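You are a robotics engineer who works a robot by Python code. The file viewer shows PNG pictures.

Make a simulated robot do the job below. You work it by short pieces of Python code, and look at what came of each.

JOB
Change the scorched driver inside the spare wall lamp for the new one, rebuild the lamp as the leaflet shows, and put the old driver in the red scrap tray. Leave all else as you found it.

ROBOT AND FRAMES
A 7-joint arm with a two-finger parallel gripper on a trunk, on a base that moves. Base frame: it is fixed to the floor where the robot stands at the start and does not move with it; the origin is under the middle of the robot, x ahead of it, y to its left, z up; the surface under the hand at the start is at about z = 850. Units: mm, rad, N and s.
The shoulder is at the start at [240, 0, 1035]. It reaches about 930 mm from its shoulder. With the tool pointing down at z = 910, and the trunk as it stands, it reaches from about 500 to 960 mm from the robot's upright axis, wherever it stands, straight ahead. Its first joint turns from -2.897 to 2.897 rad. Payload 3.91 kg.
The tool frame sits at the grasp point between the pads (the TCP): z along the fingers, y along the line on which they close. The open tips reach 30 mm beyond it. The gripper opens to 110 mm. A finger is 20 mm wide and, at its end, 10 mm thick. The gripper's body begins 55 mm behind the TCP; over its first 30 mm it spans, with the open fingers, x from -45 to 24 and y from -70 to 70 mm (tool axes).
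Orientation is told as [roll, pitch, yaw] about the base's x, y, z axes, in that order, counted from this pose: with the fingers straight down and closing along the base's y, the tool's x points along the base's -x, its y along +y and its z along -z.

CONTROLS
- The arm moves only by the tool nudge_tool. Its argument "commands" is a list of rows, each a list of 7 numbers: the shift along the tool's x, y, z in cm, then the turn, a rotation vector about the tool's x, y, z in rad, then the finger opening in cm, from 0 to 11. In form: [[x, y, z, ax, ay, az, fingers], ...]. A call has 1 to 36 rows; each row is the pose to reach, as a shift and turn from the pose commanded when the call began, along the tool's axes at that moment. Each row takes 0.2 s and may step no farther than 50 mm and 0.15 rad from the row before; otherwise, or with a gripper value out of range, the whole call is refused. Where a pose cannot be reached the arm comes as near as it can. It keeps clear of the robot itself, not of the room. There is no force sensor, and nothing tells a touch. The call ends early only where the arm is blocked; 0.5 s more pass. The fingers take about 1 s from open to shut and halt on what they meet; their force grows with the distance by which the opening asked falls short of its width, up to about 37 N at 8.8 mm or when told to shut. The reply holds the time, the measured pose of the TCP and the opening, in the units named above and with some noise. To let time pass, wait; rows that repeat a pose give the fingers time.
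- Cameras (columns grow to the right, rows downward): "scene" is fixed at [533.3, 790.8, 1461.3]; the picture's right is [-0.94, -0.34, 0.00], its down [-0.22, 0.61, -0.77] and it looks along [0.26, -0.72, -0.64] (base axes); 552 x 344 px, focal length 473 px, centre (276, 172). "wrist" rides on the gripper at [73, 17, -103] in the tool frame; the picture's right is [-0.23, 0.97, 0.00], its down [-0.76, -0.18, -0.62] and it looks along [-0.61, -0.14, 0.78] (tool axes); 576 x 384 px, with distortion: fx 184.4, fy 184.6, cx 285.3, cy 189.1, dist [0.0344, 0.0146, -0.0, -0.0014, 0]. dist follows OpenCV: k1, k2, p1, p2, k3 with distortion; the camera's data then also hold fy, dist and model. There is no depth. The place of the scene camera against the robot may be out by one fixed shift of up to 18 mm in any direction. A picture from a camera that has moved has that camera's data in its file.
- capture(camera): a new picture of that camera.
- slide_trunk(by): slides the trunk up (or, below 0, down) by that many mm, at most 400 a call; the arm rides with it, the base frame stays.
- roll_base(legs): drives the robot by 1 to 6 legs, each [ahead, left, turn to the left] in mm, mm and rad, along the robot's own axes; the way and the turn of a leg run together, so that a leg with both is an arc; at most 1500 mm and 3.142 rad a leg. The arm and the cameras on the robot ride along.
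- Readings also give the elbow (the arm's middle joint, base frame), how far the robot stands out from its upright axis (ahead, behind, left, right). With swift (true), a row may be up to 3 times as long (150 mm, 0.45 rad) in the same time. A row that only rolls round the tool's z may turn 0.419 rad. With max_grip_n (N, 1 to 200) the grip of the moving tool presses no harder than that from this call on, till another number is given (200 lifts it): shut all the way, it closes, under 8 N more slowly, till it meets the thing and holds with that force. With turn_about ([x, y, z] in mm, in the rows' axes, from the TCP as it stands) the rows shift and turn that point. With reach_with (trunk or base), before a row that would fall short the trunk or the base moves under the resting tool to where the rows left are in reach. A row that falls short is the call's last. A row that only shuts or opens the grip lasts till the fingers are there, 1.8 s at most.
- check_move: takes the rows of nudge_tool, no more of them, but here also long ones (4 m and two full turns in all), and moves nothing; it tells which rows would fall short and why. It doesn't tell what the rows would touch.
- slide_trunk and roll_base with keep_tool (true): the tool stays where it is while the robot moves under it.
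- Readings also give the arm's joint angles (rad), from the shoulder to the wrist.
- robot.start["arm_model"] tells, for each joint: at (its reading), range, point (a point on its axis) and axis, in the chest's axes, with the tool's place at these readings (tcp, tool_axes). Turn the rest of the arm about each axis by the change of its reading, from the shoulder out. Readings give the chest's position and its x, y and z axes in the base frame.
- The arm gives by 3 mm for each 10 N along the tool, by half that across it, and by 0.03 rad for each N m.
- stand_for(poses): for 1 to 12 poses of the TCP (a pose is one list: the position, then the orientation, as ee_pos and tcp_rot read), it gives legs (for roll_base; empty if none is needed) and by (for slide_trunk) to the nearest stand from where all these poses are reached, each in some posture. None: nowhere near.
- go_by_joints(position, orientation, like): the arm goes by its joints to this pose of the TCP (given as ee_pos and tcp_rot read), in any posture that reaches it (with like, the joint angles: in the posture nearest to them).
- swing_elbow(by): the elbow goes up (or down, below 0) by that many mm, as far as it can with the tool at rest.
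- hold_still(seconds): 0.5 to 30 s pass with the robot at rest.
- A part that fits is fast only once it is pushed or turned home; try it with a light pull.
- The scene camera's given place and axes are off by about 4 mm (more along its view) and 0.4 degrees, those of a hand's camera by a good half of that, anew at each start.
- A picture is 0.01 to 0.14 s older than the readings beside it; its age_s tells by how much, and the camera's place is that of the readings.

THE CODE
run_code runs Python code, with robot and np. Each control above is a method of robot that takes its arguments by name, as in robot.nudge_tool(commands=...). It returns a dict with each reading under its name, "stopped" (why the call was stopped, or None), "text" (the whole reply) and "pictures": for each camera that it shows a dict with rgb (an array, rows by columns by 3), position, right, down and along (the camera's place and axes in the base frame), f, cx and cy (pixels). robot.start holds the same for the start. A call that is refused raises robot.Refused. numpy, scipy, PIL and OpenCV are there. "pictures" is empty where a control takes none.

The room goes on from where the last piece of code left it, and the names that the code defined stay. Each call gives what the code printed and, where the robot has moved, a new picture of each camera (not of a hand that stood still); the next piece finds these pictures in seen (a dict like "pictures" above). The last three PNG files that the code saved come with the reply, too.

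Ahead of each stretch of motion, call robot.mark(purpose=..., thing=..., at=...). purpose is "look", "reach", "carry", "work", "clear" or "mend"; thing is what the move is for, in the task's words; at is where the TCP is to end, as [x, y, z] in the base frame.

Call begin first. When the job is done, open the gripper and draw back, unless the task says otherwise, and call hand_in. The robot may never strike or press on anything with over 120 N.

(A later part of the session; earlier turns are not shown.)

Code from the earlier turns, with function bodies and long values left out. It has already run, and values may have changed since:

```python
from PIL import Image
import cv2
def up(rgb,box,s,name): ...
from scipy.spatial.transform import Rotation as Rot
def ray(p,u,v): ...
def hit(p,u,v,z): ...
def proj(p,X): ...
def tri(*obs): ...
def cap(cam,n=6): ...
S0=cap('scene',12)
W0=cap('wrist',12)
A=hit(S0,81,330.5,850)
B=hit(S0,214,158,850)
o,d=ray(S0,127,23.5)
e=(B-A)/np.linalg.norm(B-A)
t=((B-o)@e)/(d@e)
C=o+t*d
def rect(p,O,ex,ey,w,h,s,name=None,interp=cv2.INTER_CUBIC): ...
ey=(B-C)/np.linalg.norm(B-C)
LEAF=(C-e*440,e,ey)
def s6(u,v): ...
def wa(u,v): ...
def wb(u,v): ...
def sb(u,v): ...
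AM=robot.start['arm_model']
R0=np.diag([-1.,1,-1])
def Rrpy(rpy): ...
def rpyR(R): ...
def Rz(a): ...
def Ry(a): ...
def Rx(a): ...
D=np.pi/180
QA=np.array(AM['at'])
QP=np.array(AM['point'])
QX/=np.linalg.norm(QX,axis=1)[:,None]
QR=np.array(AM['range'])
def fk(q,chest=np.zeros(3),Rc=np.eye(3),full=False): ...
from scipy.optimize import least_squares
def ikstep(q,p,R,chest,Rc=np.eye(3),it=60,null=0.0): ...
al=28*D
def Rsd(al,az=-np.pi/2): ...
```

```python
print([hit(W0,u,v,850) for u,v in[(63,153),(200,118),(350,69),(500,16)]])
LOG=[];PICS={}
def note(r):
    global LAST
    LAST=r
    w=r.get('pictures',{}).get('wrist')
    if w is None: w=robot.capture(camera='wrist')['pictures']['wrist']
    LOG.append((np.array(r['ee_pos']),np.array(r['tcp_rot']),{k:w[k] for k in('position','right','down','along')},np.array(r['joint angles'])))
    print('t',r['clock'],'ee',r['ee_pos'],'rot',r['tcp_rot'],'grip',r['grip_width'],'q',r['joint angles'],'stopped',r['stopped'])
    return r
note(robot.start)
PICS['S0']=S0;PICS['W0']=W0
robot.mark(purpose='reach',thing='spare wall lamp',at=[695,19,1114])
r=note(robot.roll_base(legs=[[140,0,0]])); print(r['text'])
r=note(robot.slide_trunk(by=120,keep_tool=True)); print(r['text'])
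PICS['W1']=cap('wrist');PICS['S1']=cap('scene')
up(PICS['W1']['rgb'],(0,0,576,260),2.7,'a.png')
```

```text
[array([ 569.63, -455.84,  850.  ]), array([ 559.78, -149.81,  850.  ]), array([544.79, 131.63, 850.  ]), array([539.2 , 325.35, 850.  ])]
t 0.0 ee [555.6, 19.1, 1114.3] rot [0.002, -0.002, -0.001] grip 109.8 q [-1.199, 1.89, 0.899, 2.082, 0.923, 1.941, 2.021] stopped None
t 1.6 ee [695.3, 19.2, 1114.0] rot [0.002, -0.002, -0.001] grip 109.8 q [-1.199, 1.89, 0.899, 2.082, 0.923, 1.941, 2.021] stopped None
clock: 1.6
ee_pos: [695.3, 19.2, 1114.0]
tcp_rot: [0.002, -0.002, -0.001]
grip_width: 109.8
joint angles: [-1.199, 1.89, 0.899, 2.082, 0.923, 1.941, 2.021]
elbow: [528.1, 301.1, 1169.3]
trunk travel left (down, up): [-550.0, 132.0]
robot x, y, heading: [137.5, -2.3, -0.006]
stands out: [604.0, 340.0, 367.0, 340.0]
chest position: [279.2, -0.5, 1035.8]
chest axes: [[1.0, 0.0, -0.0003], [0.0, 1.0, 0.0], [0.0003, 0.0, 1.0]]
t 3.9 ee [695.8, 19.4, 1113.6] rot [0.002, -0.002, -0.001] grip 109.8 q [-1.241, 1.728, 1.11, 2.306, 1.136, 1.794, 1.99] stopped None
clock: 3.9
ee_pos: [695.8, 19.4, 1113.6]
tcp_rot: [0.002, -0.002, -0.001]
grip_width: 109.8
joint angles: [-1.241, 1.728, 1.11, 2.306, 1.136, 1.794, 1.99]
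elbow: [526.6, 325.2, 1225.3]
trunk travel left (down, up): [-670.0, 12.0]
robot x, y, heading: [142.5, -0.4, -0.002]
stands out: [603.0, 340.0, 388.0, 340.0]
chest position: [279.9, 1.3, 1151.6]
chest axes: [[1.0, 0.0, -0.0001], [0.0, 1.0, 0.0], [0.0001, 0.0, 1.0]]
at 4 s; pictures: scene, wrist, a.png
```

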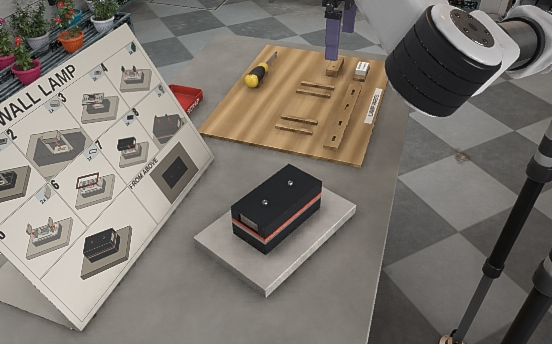

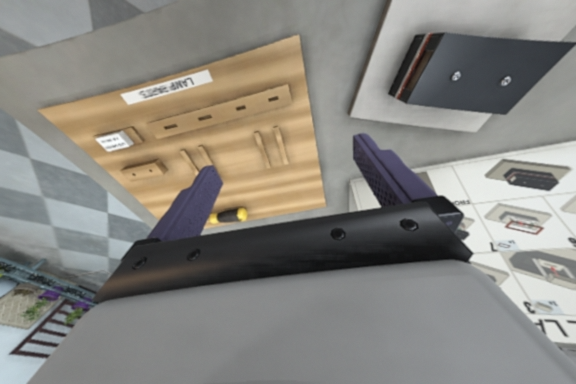

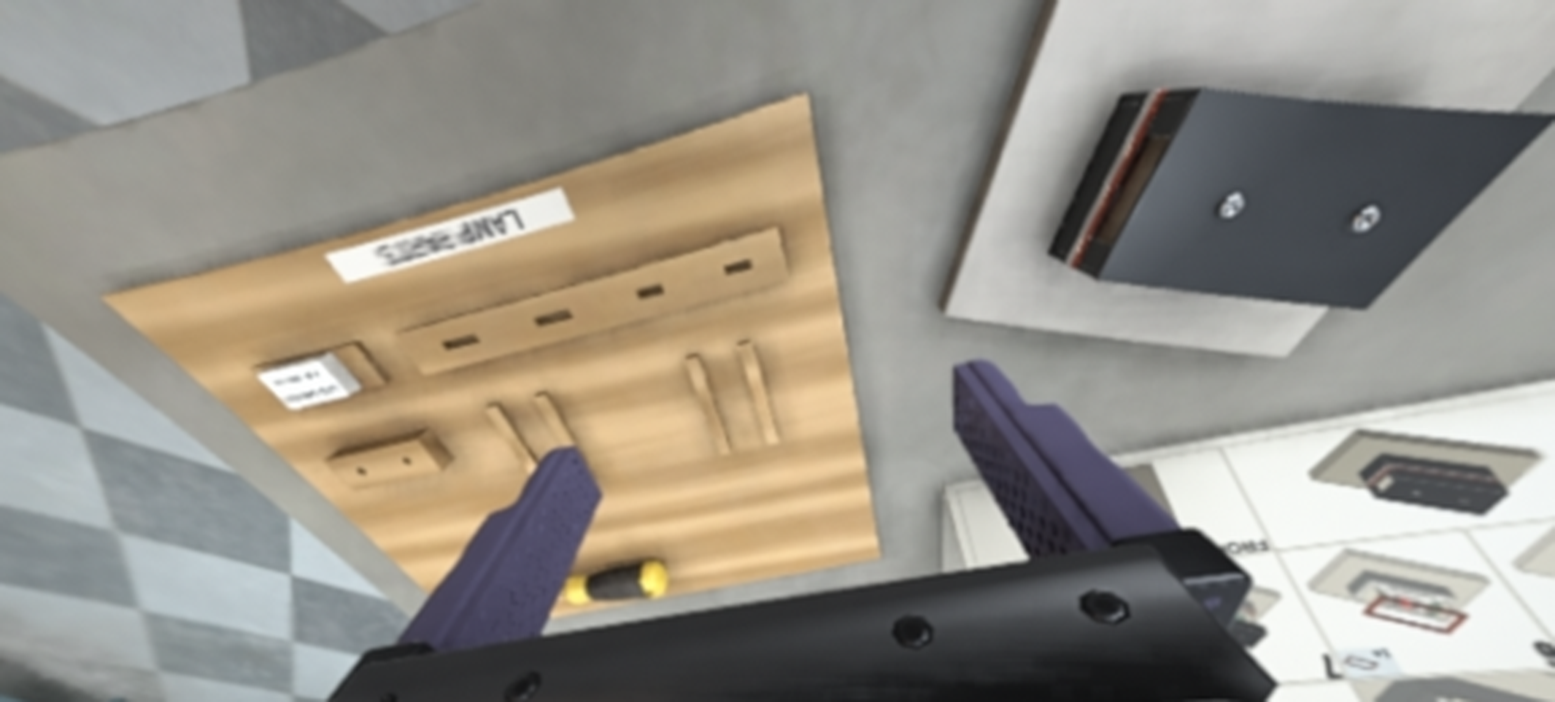

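```python
def camR(p):
    M=np.c_[p['right'],p['down'],p['along']];U,_,Vt=np.linalg.svd(M);return U@Vt
MR=R0.T@camR(W0); Mt=R0.T@(W0['position']-np.array([555.4,19.0,1113.8]))
print(MR,Mt)
def tool_of(p):
    R=camR(p)@MR.T; return np.array(p['position'])-R@Mt,R
def now():
    return tool_of(robot.capture(camera='wrist')['pictures']['wrist'])
p,R=now();print(p,rpyR(R)*1000)
CMD=[p.copy(),R.copy(),110.]
def rowsof(poses):
    p0,Rc,_=CMD;out=[]
    for p,R,g in poses:
        out.append([*(Rc.T@(np.array(p)-p0)/10),*Rot.from_matrix(Rc.T@R).as_rotvec(),float(np.clip(g/10,0,11))])
    return [[float(x) for x in r] for r in out]
def send(poses,quiet=False,**kw):
    r=None
    for i in range(0,len(poses),36):
        part=poses[i:i+36]
        r=robot.nudge_tool(commands=rowsof(part),**kw)
        CMD[:]=[np.array(part[-1][0],float),np.array(part[-1][1]),part[-1][2]]
        if r['stopped']: print('STOPPED',r['text']);break
    note(r)
    p,R=tool_of(LOG[-1][2]); print(' tcp',p,'err',p-CMD[0],'rot err mrad',Rot.from_matrix(R@CMD[1].T).as_rotvec()*1000)
    extra=[l for l in r['text'].split('\n') if l.split(':')[0] not in('clock','ee_pos','tcp_rot','grip_width','joint angles','elbow','trunk travel left (down, up)','robot x, y, heading','stands out','chest position','chest axes')]
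    if extra: print(extra)
    return r
def path(way,v=42,w=0.135,blend=40,start=None,vend=None,ramp=2.0):
    """way: list of (p,R,g). Rounded corners, eased ends."""
    st=start or CMD
    W=[(np.array(st[0],float),np.array(st[1]),st[2])]
    for p,R,g in way:
        W.append((W[-1][0] if p is None else np.array(p,float),W[-1][1] if R is None else np.array(R),W[-1][2] if g is None else g))
    def lerp(a,b,t):
        return (a[0]+(b[0]-a[0])*t,Rot.from_rotvec(Rot.from_matrix(b[1]@a[1].T).as_rotvec()*t).as_matrix()@a[1],a[2]+(b[2]-a[2])*t)
    L=[np.linalg.norm(W[i+1][0]-W[i][0])+1e-6 for i in range(len(W)-1)]
    bl=blend if hasattr(blend,'__len__') else [blend]*(len(W)-2)
    dense=[W[0]];prev=W[0]
    for i in range(1,len(W)):
        if i<len(W)-1:
            a=lerp(W[i],W[i-1],min(0.5,bl[i-1]/L[i-1]));b=lerp(W[i],W[i+1],min(0.5,bl[i-1]/L[i]))
            dense+=[lerp(prev,a,t) for t in np.linspace(0,1,40)[1:]]
            dense+=[lerp(lerp(a,W[i],t),lerp(W[i],b,t),t) for t in np.linspace(0,1,30)[1:]];prev=b
        else: dense+=[lerp(prev,W[i],t) for t in np.linspace(0,1,60)[1:]]
    c=np.r_[0,np.cumsum([max(np.linalg.norm(b[0]-a[0])/v,np.linalg.norm(Rot.from_matrix(b[1]@a[1].T).as_rotvec())/w,abs(b[2]-a[2])/25,1e-9) for a,b in zip(dense,dense[1:])])]
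    T=c[-1]
    n=1
    while True:
        k=np.arange(n)+0.5; sp=np.minimum(1,np.minimum(k+0.3,n-k+0.0)/ramp)
        if sp.sum()>=T: break
        n+=1
    s=np.cumsum(sp)/sp.sum()*T
    out=[]
    for x in s:
        j=min(np.searchsorted(c,x),len(c)-1);j=max(j,1)
        out.append(lerp(dense[j-1],dense[j],np.clip((x-c[j-1])/(c[j]-c[j-1]),0,1)))
    out[-1]=W[-1]
    return out
def go(*way,**kw):
    sk={k:kw.pop(k) for k in('max_grip_n',) if k in kw}
    return send(path(list(way),**kw),**sk)
def Y(deg): return Rz(deg*D)@R0
def shot(n,scene=True,k=6):
    PICS['W'+n]=cap('wrist',k)
    if scene: PICS['S'+n]=cap('scene',k)
    return PICS['W'+n]
robot.mark(purpose='look',thing='screws of the spare wall lamp',at=[812,240,945])
go(([770,170,1020],Y(0),110))
w=shot('2')
up(w['rgb'],(0,0,576,260),2.7,'a.png')
```

```text
[[-0.23 -0.76 -0.61]
 [ 0.97 -0.18 -0.14]
 [ 0.   -0.62  0.78]] [  72.9   17.6 -102.4]
[ 695.74   17.94 1113.13] [0.95 0.68 0.57]
t 5.9 ee [770.1, 169.9, 1019.6] rot [0.002, -0.002, -0.001] grip 109.8 q [-1.445, 1.651, 1.429, 2.059, 1.431, 1.656, 2.515] stopped None
 tcp [ 770.76  168.69 1020.97] err [ 0.76 -1.31  0.97] rot err mrad [ 0.14  0.38 -0.3 ]
["joints allow a turn about the tool's z of: [0.349, -4.014]"]
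at 6 s; pictures: scene, wrist, a.png
```

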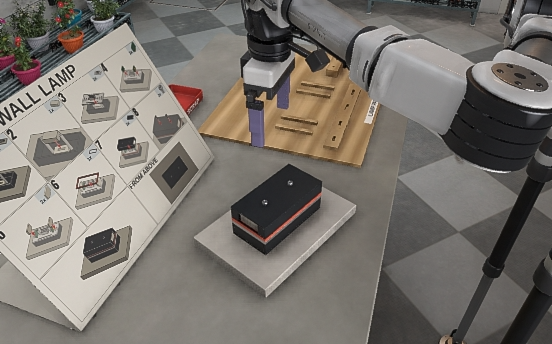

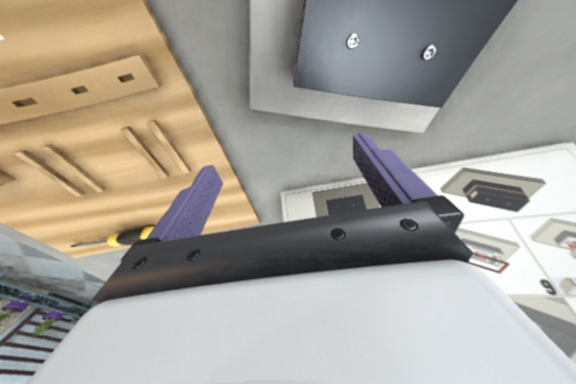

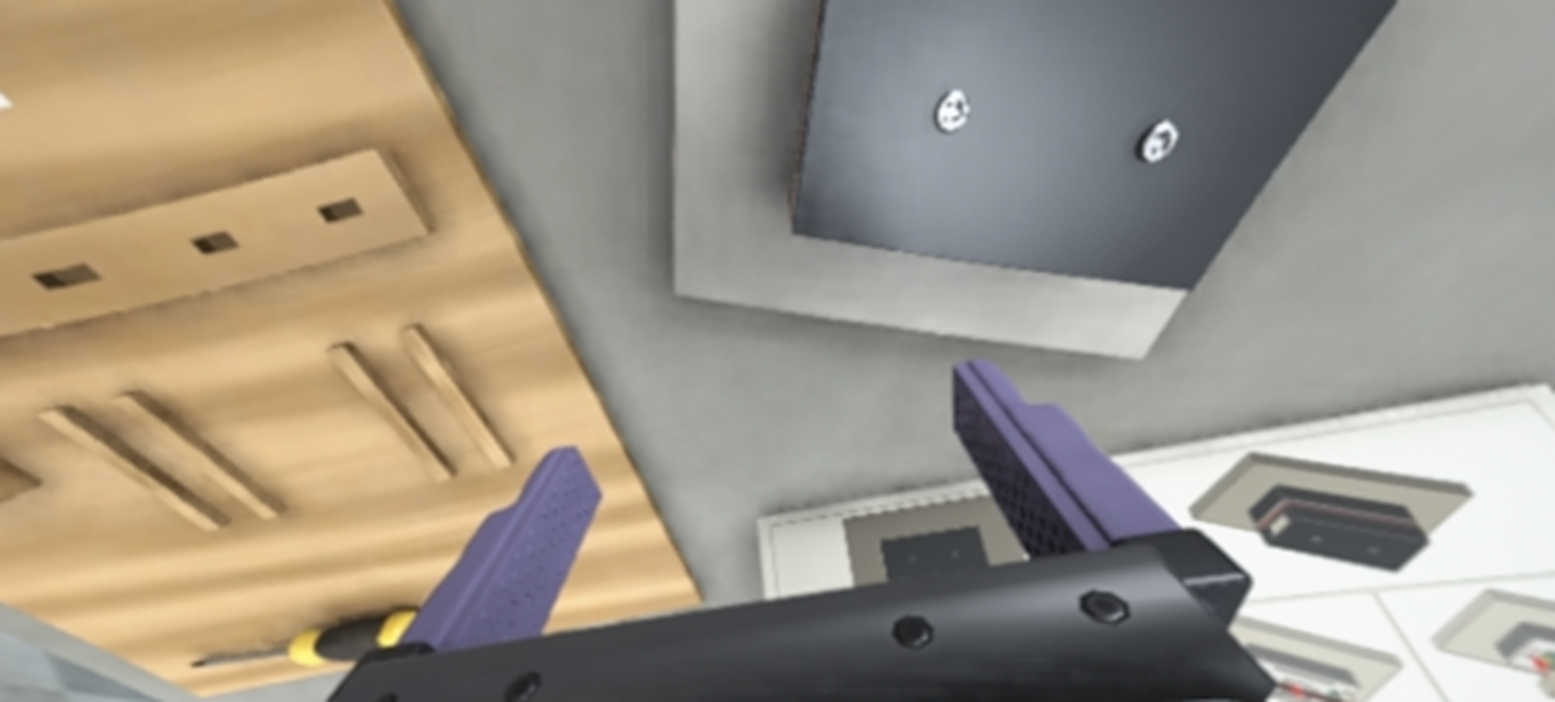

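```python
for L in LOG: 
    p,R=tool_of(L[2]); print(L[0],p,p-L[0],rpyR(R)*1000)
for n in('W1','W2'):
    p,R=tool_of(PICS[n]);print(n,p,rpyR(R)*1000)
for i in range(3):
    r=robot.capture(camera='wrist');p,R=tool_of(r['pictures']['wrist']);print(p,rpyR(R)*1000,r['taken'],r['pictures']['wrist']['age_s'])
print(tool_of(seen['wrist'])[0])
print(LAST['text'])
def zoom(p,u,v,h=20,s=None,name=None,hv=None):
    hv=hv or h
    s=s or int(900/(2*h))
    x0,y0=int(round(u))-h,int(round(v))-hv
    M=np.array([[1/s,0,x0-0.5+0.5/s],[0,1/s,y0-0.5+0.5/s]])
    im=cv2.warpAffine(np.asarray(p['rgb']).astype(np.float32),M,(2*h*s,2*hv*s),flags=cv2.INTER_CUBIC|cv2.WARP_INVERSE_MAP)
    im=np.clip(im,0,255).astype(np.uint8).copy()
    step=5 if h<=20 else 10 if h<=60 else 20
    for x in range(x0,x0+2*h):
        if x%step==0:
            X=int((x-x0+.5)*s);cv2.line(im,(X,0),(X,8),(255,0,0),1);cv2.putText(im,str(x),(X-12,20),0,0.4,(255,0,0),1)
    for y in range(y0,y0+2*hv):
        if y%step==0:
            Yy=int((y-y0+.5)*s);cv2.line(im,(0,Yy),(8,Yy),(255,0,0),1);cv2.putText(im,str(y),(10,Yy+4),0,0.4,(255,0,0),1)
    if name: Image.fromarray(im).save(name)
    return im
def save(ims,name,cols=None):
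    cols=cols or len(ims)
    H=max(i.shape[0] for i in ims);Wd=max(i.shape[1] for i in ims)
    rows=(len(ims)+cols-1)//cols
    o=np.zeros((H*rows,Wd*cols,3),np.uint8)
    for k,i in enumerate(ims): o[k//cols*H:k//cols*H+i.shape[0],k%cols*Wd:k%cols*Wd+i.shape[1]]=i
    Image.fromarray(o).save(name)
save([zoom(PICS['W2'],352,41,14,24),zoom(PICS['W2'],429,52,14,24)],'a.png')
```

```text
[ 555.6   19.1 1114.3] [ 555.4   19.  1113.8] [-0.2 -0.1 -0.5] [ 0.  0. -0.]
[ 695.3   19.2 1114. ] [ 695.33   17.77 1113.52] [ 0.03 -1.43 -0.48] [1.17 0.79 0.64]
[ 695.8   19.4 1113.6] [ 695.74   17.94 1113.13] [-0.06 -1.46 -0.47] [0.95 0.68 0.57]
[ 770.1  169.9 1019.6] [ 770.76  168.69 1020.97] [ 0.66 -1.21  1.37] [ 0.14  0.38 -0.3 ]
W1 [ 695.74   17.94 1113.13] [0.95 0.68 0.57]
W2 [ 770.76  168.69 1020.97] [ 0.14  0.38 -0.3 ]
[ 770.76  168.69 1020.97] [ 0.14  0.38 -0.3 ]  0.026
[ 770.76  168.69 1020.97] [ 0.14  0.38 -0.3 ]  0.026
[ 770.76  168.69 1020.97] [ 0.14  0.38 -0.3 ]  0.026
[ 770.76  168.69 1020.97]
clock: 5.9
ee_pos: [770.1, 169.9, 1019.6]
tcp_rot: [0.002, -0.002, -0.001]
grip_width: 109.8
joint angles: [-1.445, 1.651, 1.429, 2.059, 1.431, 1.656, 2.515]
elbow: [459.6, 352.8, 1187.8]
joints allow a turn about the tool's z of: [0.349, -4.014]
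trunk travel left (down, up): [-670.0, 12.0]
robot x, y, heading: [142.5, -0.4, -0.002]
stands out: [681.0, 340.0, 419.0, 340.0]
chest position: [279.9, 0.5, 1154.1]
chest axes: [[1.0, 0.0, 0.0], [0.0, 1.0, 0.0], [0.0, 0.0, 1.0]]
at 6 s; pictures: a.png
```

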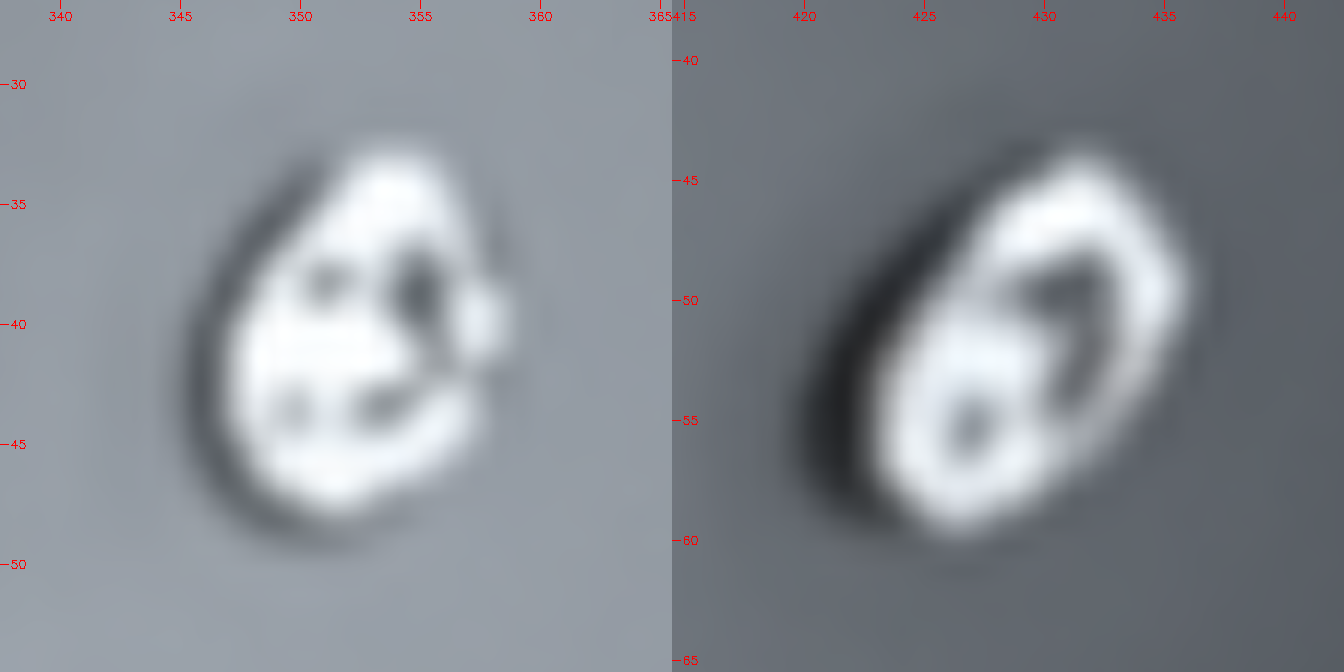

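```python
W1=PICS['W1'];W2=PICS['W2']
print(tri((W2,352.8,40.6),(W1,1232/2.7-.5,204/2.7-.5),wa(430,443)))
print(tri((W2,429.2,52),(W1,1366/2.7-.5,218/2.7-.5),wa(603,461)))
print(tri((W2,792/2.7-.5,234/2.7-.5),(W1,1098/2.7-.5,279/2.7-.5)))
print(tri((W2,1189/2.7-.5,290/2.7-.5),(W1,1366/2.7-.5,308/2.7-.5),wa(630,547)))
print(tri((W2,676/2.7-.5,294/2.7-.5),(W1,947/2.7-.5,316/2.7-.5)))
print(tri((W2,1142/2.7-.5,359/2.7-.5),(W1,1286/2.7-.5,357/2.7-.5)))
go(([812,238,1000],None,None),([815,240,945],Y(0),110))
w=shot('3')
up(w['rgb'],(0,0,576,260),2.7,'a.png')
```

```text
(array([712.03, 237.17, 933.16]), array([0.5 , 0.51, 0.59]))
(array([735.19, 296.4 , 931.97]), array([0.62, 0.29, 0.62]))
(array([731.19, 185.59, 931.2 ]), array([0.28, 0.28]))
(array([783.53, 320.31, 928.87]), array([0.47, 0.44, 0.38]))
(array([754.29, 125.87, 869.75]), array([0.07, 0.07]))
(array([842.39, 350.79, 865.64]), array([0.34, 0.34]))
t 7.4 ee [813.6, 241.2, 945.8] rot [0.002, -0.002, -0.001] grip 109.8 q [-1.417, 1.562, 1.573, 1.82, 1.58, 1.571, 2.738] stopped None
 tcp [815.06 241.88 945.42] err [0.06 1.88 0.42] rot err mrad [ 3.07  0.34 -0.43]
["joints allow a turn about the tool's z of: [0.175, -5.76]"]
at 7 s; pictures: scene, wrist, a.png
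```

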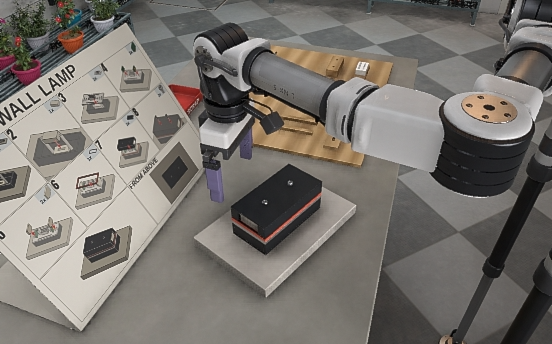

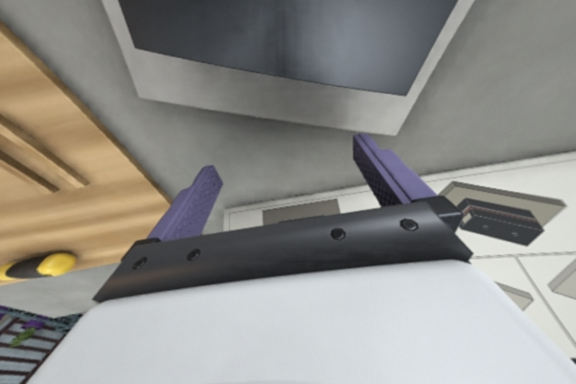

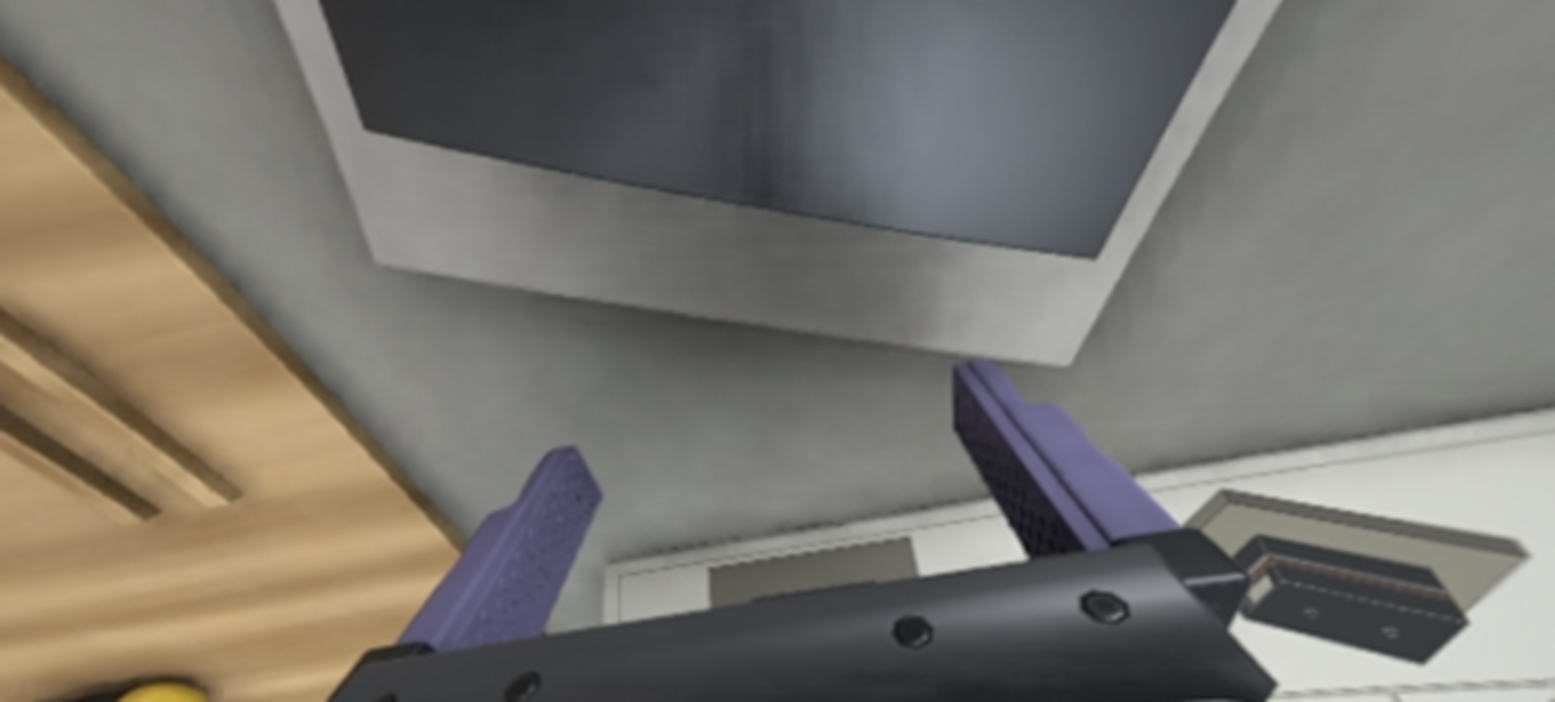

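```python
def camat(p,R):
    Rc=R@MR;c=dict(W0);c.update(position=np.array(p)+R@Mt,right=Rc[:,0],down=Rc[:,1],along=Rc[:,2]);return c
print(proj(camat([778,230,938],Y(0)),[[712,237,933],[735,296,933]]))
go(([778,230,938],Y(0),0),v=10)
w=shot('4')
up(w['rgb'],(0,0,576,260),2.7,'a.png')
uv=proj(w,[[712,237,933],[735,296,933]]);print(uv)
save([zoom(w,*uv[0],18,20),zoom(w,*uv[1],18,20)],'b.png')
```

```text
[[266.97  63.53]
 [392.41  84.05]]
t 9.0 ee [776.5, 229.6, 940.0] rot [0.001, -0.004, 0.003] grip 0.1 q [-1.508, 1.555, 1.59, 1.963, 1.595, 1.557, 2.686] stopped None
 tcp [777.14 229.63 938.86] err [-0.86 -0.37  0.86] rot err mrad [ 4.47 -3.19  0.95]
["joints allow a turn about the tool's z of: [0.175, -5.76]"]
[[268.41  65.29]
 [392.07  85.47]]
at 9 s; pictures: scene, wrist, a.png, b.png
```

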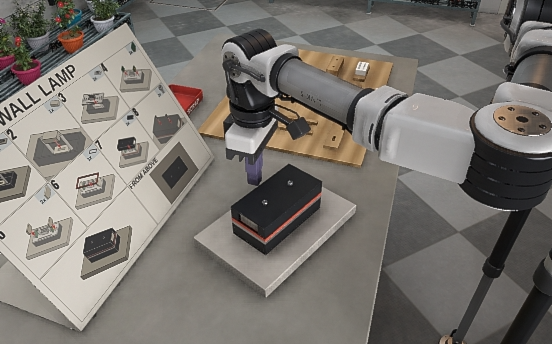

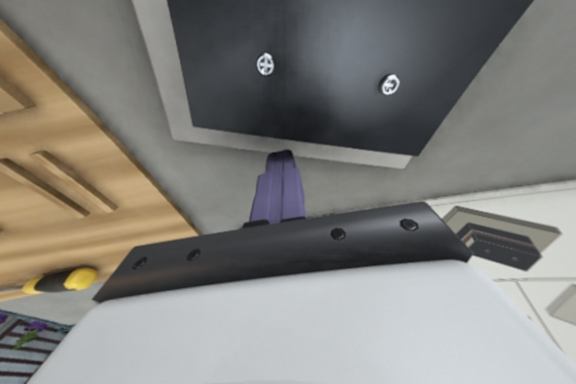

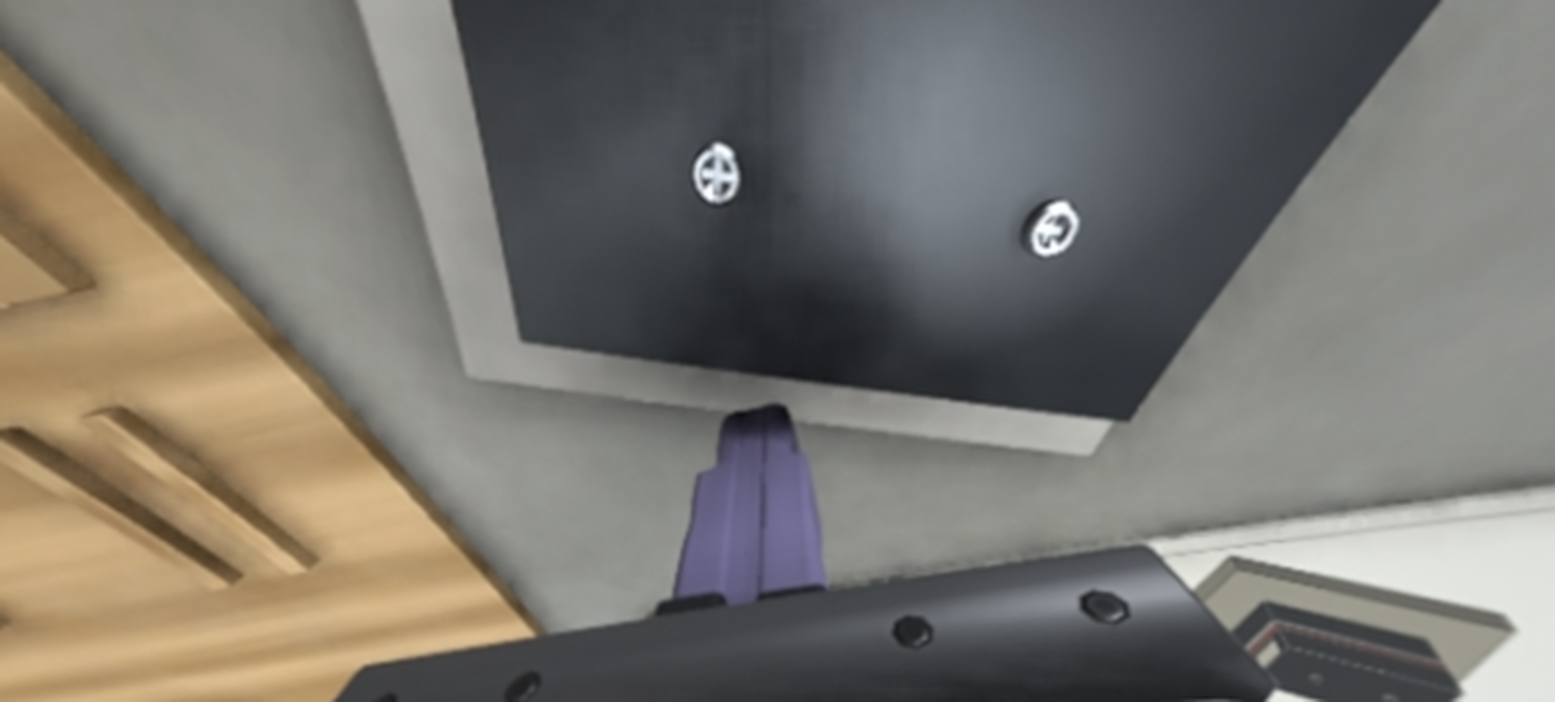

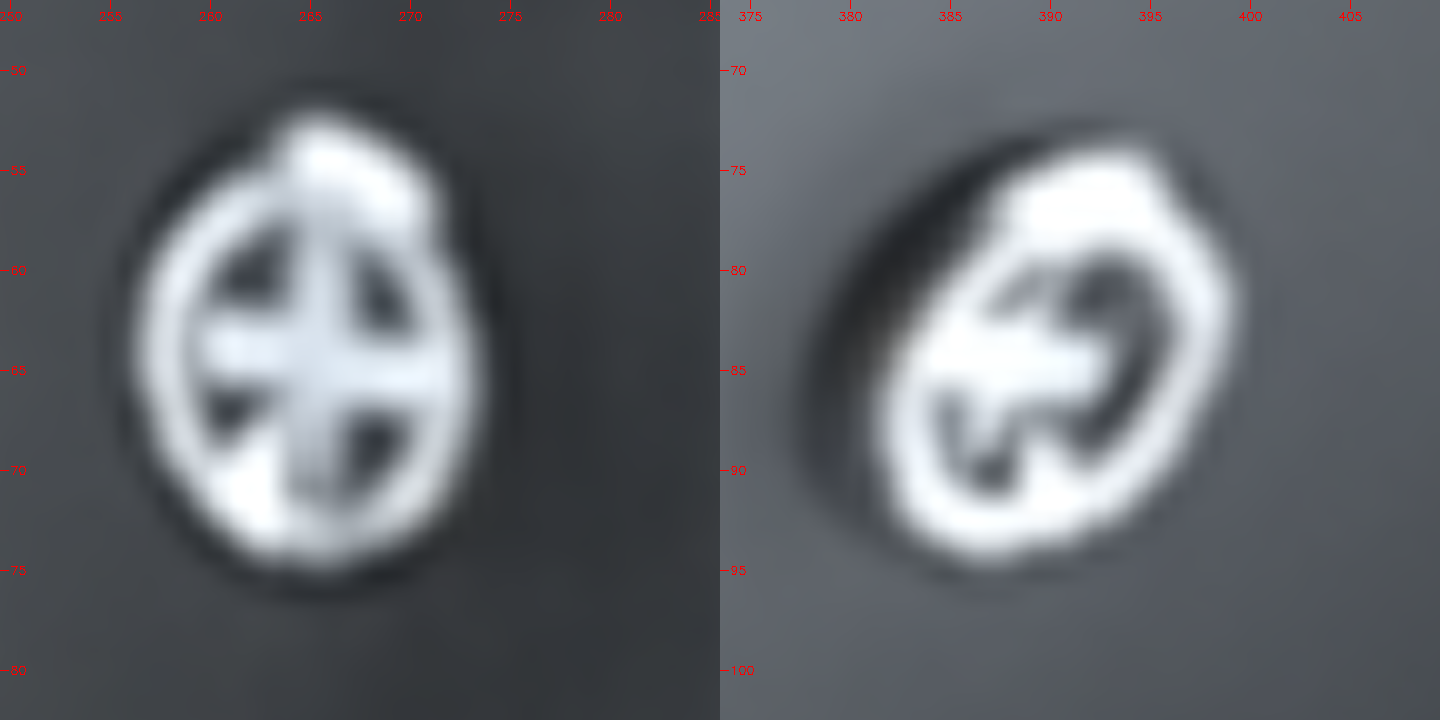

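```python
from scipy import ndimage as ndi
def norm_xy(uv,wrist,dc=(0,0)):
    uv=np.atleast_2d(np.array(uv,float))
    if not wrist: return (uv-[275.5,171.5])/472.6
    xd=(uv-[285.3+dc[0],189.1+dc[1]])/[184.4,184.6];x=xd.copy();k1,k2,p1,p2,k3=W0['dist']
    for i in range(14):
        r2=(x**2).sum(1);c=1+k1*r2+k2*r2**2
        dx=2*p1*x[:,0]*x[:,1]+p2*(r2+2*x[:,0]**2);dy=p1*(r2+2*x[:,1]**2)+2*p2*x[:,0]*x[:,1]
        x=0.3*x+0.7*(xd-np.c_[dx,dy])/c[:,None]
    return x
# variables: name -> [value, prior value, sigma]
V={}
def var(n,v,s=1e3):
    v=np.atleast_1d(np.array(v,float));V[n]=[v.copy(),v.copy(),np.ones_like(v)*s]
def val(): return {n:x[0] for n,x in V.items()}
var('mt',[0,0,0],2.5);var('mr',[0,0,0],5.0);var('st',[0,0,0],12);var('sr',[0,0,0],8.0)
def campose(n,P):
    p=PICS[n]
    if n[0]=='S':
        return np.array(S0['position'])+P['st'],Rot.from_rotvec(P['sr']/1000).as_matrix()@camR(S0)
    t,R=p['tool']
    if 'd'+n in P:
        d=P['d'+n];t=t+d[:3];R=Rot.from_rotvec(d[3:]/1000).as_matrix()@R
    return t+R@(Mt+P['mt']),R@Rot.from_rotvec(P['mr']/1000).as_matrix()@MR
def cam(n,P=None):
    P=P or val();p=PICS[n]
    if n[0]=='W' and 'tool' not in p: p['tool']=tool_of(p)
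    t,R=campose(n,P);c=dict(p);c.update(position=t,right=R[:,0],down=R[:,1],along=R[:,2])
    if n[0]=='S': c.update(cx=275.5,cy=171.5)
    return c
def frame(v): # x,y,yaw(deg): local u along yaw, v left of it
    a=v[2]*D;return lambda u,w,z: np.array([v[0]+u*np.cos(a)-w*np.sin(a),v[1]+u*np.sin(a)+w*np.cos(a),z])
EDG={}
def box_edges(name,fv,dims,fr=None):
    # dims var: [u0,u1,v0,v1,z]
    def mk(k):
        def f(P):
            F=frame(P[fv]);u0,u1,v0,v1,z=dims(P);c=[F(u0,v0,z),F(u1,v0,z),F(u1,v1,z),F(u0,v1,z)]
            return c[k],c[(k+1)%4]
        return f
    for k in range(4): EDG[name+str(k)]=mk(k)
var('lamp',[722.5,266,68.7]);var('cov',[72,36,930]);var('pl',[120,82,866]);var('brd',[810,-165,90.8]);var('bd',[225,183,858])
box_edges('cov','lamp',lambda P:(-P['cov'][0],P['cov'][0],-P['cov'][1],P['cov'][1],P['cov'][2]))
box_edges('pl','lamp',lambda P:(-P['pl'][0],P['pl'][0],-P['pl'][1],P['pl'][1],P['pl'][2]))
box_edges('bd','brd',lambda P:(-P['bd'][0],P['bd'][0],-P['bd'][1],P['bd'][1],P['bd'][2]))
PT={};POBS=[];EOBS={}
def fpt(name,x0):
    var('p_'+name,x0);PT[name]=lambda P,n=name:P['p_'+n]
def pobs(name,pic,u,v,s=0.7): POBS.append((name,pic,norm_xy([u,v],pic[0]=='W')[0],s))
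def resid(P,pics=None):
    C={};out=[]
    def cp(n):
        if n not in C: C[n]=campose(n,P)
        return C[n]
    for name,pic,xy,s in POBS:
        if pics and pic not in pics: continue
        t,R=cp(pic);X=R.T@(PT[name](P)-t);out.append((X[:2]/X[2]-xy)*(184.5 if pic[0]=='W' else 472.6)/s)
    for (name,pic),(xy,s) in EOBS.items():
        if pics and pic not in pics: continue
        t,R=cp(pic);a,b=EDG[name](P);n=np.cross(R.T@(a-t),R.T@(b-t));n/=np.hypot(n[0],n[1])
        out.append((xy@n[:2]+n[2])*(184.5 if pic[0]=='W' else 472.6)/s)
    return np.concatenate(out) if out else np.zeros(0)
def solve(names=None,pics=None,show=True):
    names=names or list(V);sz=[len(V[n][0]) for n in names];P=val()
    x0=np.concatenate([V[n][0] for n in names]);pr=np.concatenate([V[n][1] for n in names]);sg=np.concatenate([V[n][2] for n in names])
    def f(x):
        for n,v in zip(names,np.split(x,np.cumsum(sz)[:-1])): P[n]=v
        r=resid(P,pics);return np.r_[np.sign(r)*np.sqrt(2*(np.sqrt(1+r*r)-1)),(x-pr)/sg]
    s=least_squares(f,x0,method='lm',x_scale=1.0,max_nfev=30*len(x0))
    sd=np.sqrt(np.diag(np.linalg.pinv(s.jac.T@s.jac)))
    for n,v,e in zip(names,np.split(s.x,np.cumsum(sz)[:-1]),np.split(sd,np.cumsum(sz)[:-1])):
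        V[n][0]=v.copy()
        if show is True or (show and n in show): print(n,v,'+-',e)
    if show: print('rms',np.sqrt(np.mean(resid(val(),pics)**2)))
for n in '01234': cam('W'+n);var('dW'+n,np.zeros(6),np.array([1,1,1,1.5,1.5,1.5]))
def corner(e): return lambda P:EDG[e](P)[0]
for e in list(EDG): PT[e]=corner(e)
k27=lambda u,v:(u/2.7-.5,v/2.7-.5)
# corners: 0 = (-u,-v) far/-y end, 1 = far/+y end, 2 = near/+y end, 3 = near/-y end
for nm,pic,uv in [('cov0','W1',k27(1098,279)),('cov0','W2',k27(792,234)),('cov0','W3',k27(364,128)),('cov0','W4',k27(520,341)),('cov1','W1',k27(1366,308)),('cov1','W2',k27(1189,290)),('cov1','W3',k27(1097,259)),('cov1','W4',k27(1131,421)),('cov3','W1',k27(1200,89)),('cov1','W0',wa(630,547)[1:]),('cov2','W0',wa(805,378)[1:]),('cov3','W0',wa(368,320)[1:]),
  ('cov0','S0',s6(654,82)[1:]),('cov1','S0',s6(307,343)[1:]),('cov2','S0',s6(512,468)[1:]),('cov3','S0',s6(853,188)[1:]),
  ('pl0','W1',k27(947,316)),('pl0','W2',k27(676,294)),('pl0','W3',k27(376,263)),('pl0','W4',k27(468,377)),('pl1','W1',k27(1286,357)),('pl1','W2',k27(1142,359)),('pl1','W3',k27(1071,365)),('pl1','W4',k27(1091,456)),('pl2','W0',wa(897,196)[1:]),('pl3','W0',wa(220,115)[1:]),('pl1','S0',s6(84,523)[1:]),('pl2','S0',s6(513,843)[1:]),('pl3','S0',s6(1058,332)[1:]),
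  ('bd2','W0',wb(1060,90)[1:]),('bd3','W0',wb(60,326)[1:]),('bd2','W1',k27(807,95)),('bd3','W1',k27(104,297)),('bd1','W1',k27(879,557)),('bd1','W2',k27(698,601)),('bd0','S0',sb(535,75)[1:]),('bd1','S0',sb(192,509)[1:]),('bd2','S0',sb(1004,678)[1:]),('bd3','S0',sb(1166,165)[1:])]:
    pobs(nm,pic,*uv,1.0)
fpt('sA',[712,237,933]);fpt('sB',[735,296,933])
for nm,pic,uv in [('sA','W2',(352.9,40.6)),('sB','W2',(429.5,52)),('sA','W4',(265.0,64.2)),('sB','W4',(390.4,84.3)),('sA','W1',k27(1233,204)),('sB','W1',k27(1367,218)),('sA','W0',wa(430,443)[1:]),('sB','W0',wa(603,461)[1:]),('sA','S0',s6(661,195)[1:]),('sB','S0',s6(509,312)[1:])]: pobs(nm,pic,*uv,0.5)
solve()
```

```text
mt [ 0.01 -0.29 -0.4 ] +- [2.45 2.45 2.46]
mr [-0.27 -0.9  -1.58] +- [2.64 3.29 3.02]
st [ 0.15  6.47 -9.54] +- [4.47 4.29 5.36]
sr [-0.22 -0.67  2.79] +- [4.12 4.74 4.1 ]
lamp [723.   265.47  68.92] +- [2.6  2.59 0.21]
cov [ 71.76  36.19 931.11] +- [0.55 0.39 2.71]
pl [119.53  79.27 869.18] +- [0.8  0.58 2.91]
brd [ 806.75 -169.71   91.23] +- [3.32 3.46 0.24]
bd [228.63 178.14 857.68] +- [1.74 1.32 3.46]
dW0 [ 0.22  0.17  0.5   0.02 -0.25  0.21] +- [0.83 0.82 0.83 1.38 1.46 1.36]
dW1 [-0.13  0.12  0.23  0.46  0.19 -0.44] +- [0.7  0.79 0.78 1.37 1.45 1.35]
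dW2 [-0.5  -0.21 -0.46 -0.02  0.01  0.49] +- [0.55 0.6  0.78 1.46 1.47 1.41]
dW3 [ 0.12 -1.05  0.29 -0.33 -0.02  0.16] +- [0.67 0.69 0.75 1.48 1.49 1.43]
dW4 [ 0.29  0.93 -0.49 -0.09 -0.   -0.27] +- [0.6  0.63 0.69 1.46 1.48 1.4 ]
p_sA [711.44 236.54 935.48] +- [2.57 2.56 2.72]
p_sB [733.96 294.84 935.22] +- [2.59 2.63 2.79]
rms 0.4365567389709895
at 9 s; pictures: none, as the robot has not moved
```

```python
save([zoom(PICS['W2'],205,190,28,14),zoom(PICS['W2'],370,157,28,14),zoom(PICS['W4'],281,175,28,14)],'a.png',2)
def tcam(P=None):
    P=P or val();Rc=Rot.from_rotvec(P['mr']/1000).as_matrix()@MR;c=dict(W0);c.update(position=Mt+P['mt'],right=Rc[:,0],down=Rc[:,1],along=Rc[:,2]);return c
print(proj(tcam(),[[x,y,30] for y in(-55,0,55) for x in(10,-10)]))
save([zoom(PICS['S3'],225,165,45,9),zoom(PICS['S4'],255,160,45,9)],'b.png')
```

```text
[[216.7  161.9 ]
 [227.03 181.14]
 [281.93 148.15]
 [287.53 169.33]
 [354.51 132.35]
 [354.34 156.09]]
at 9 s; pictures: a.png, b.png
```

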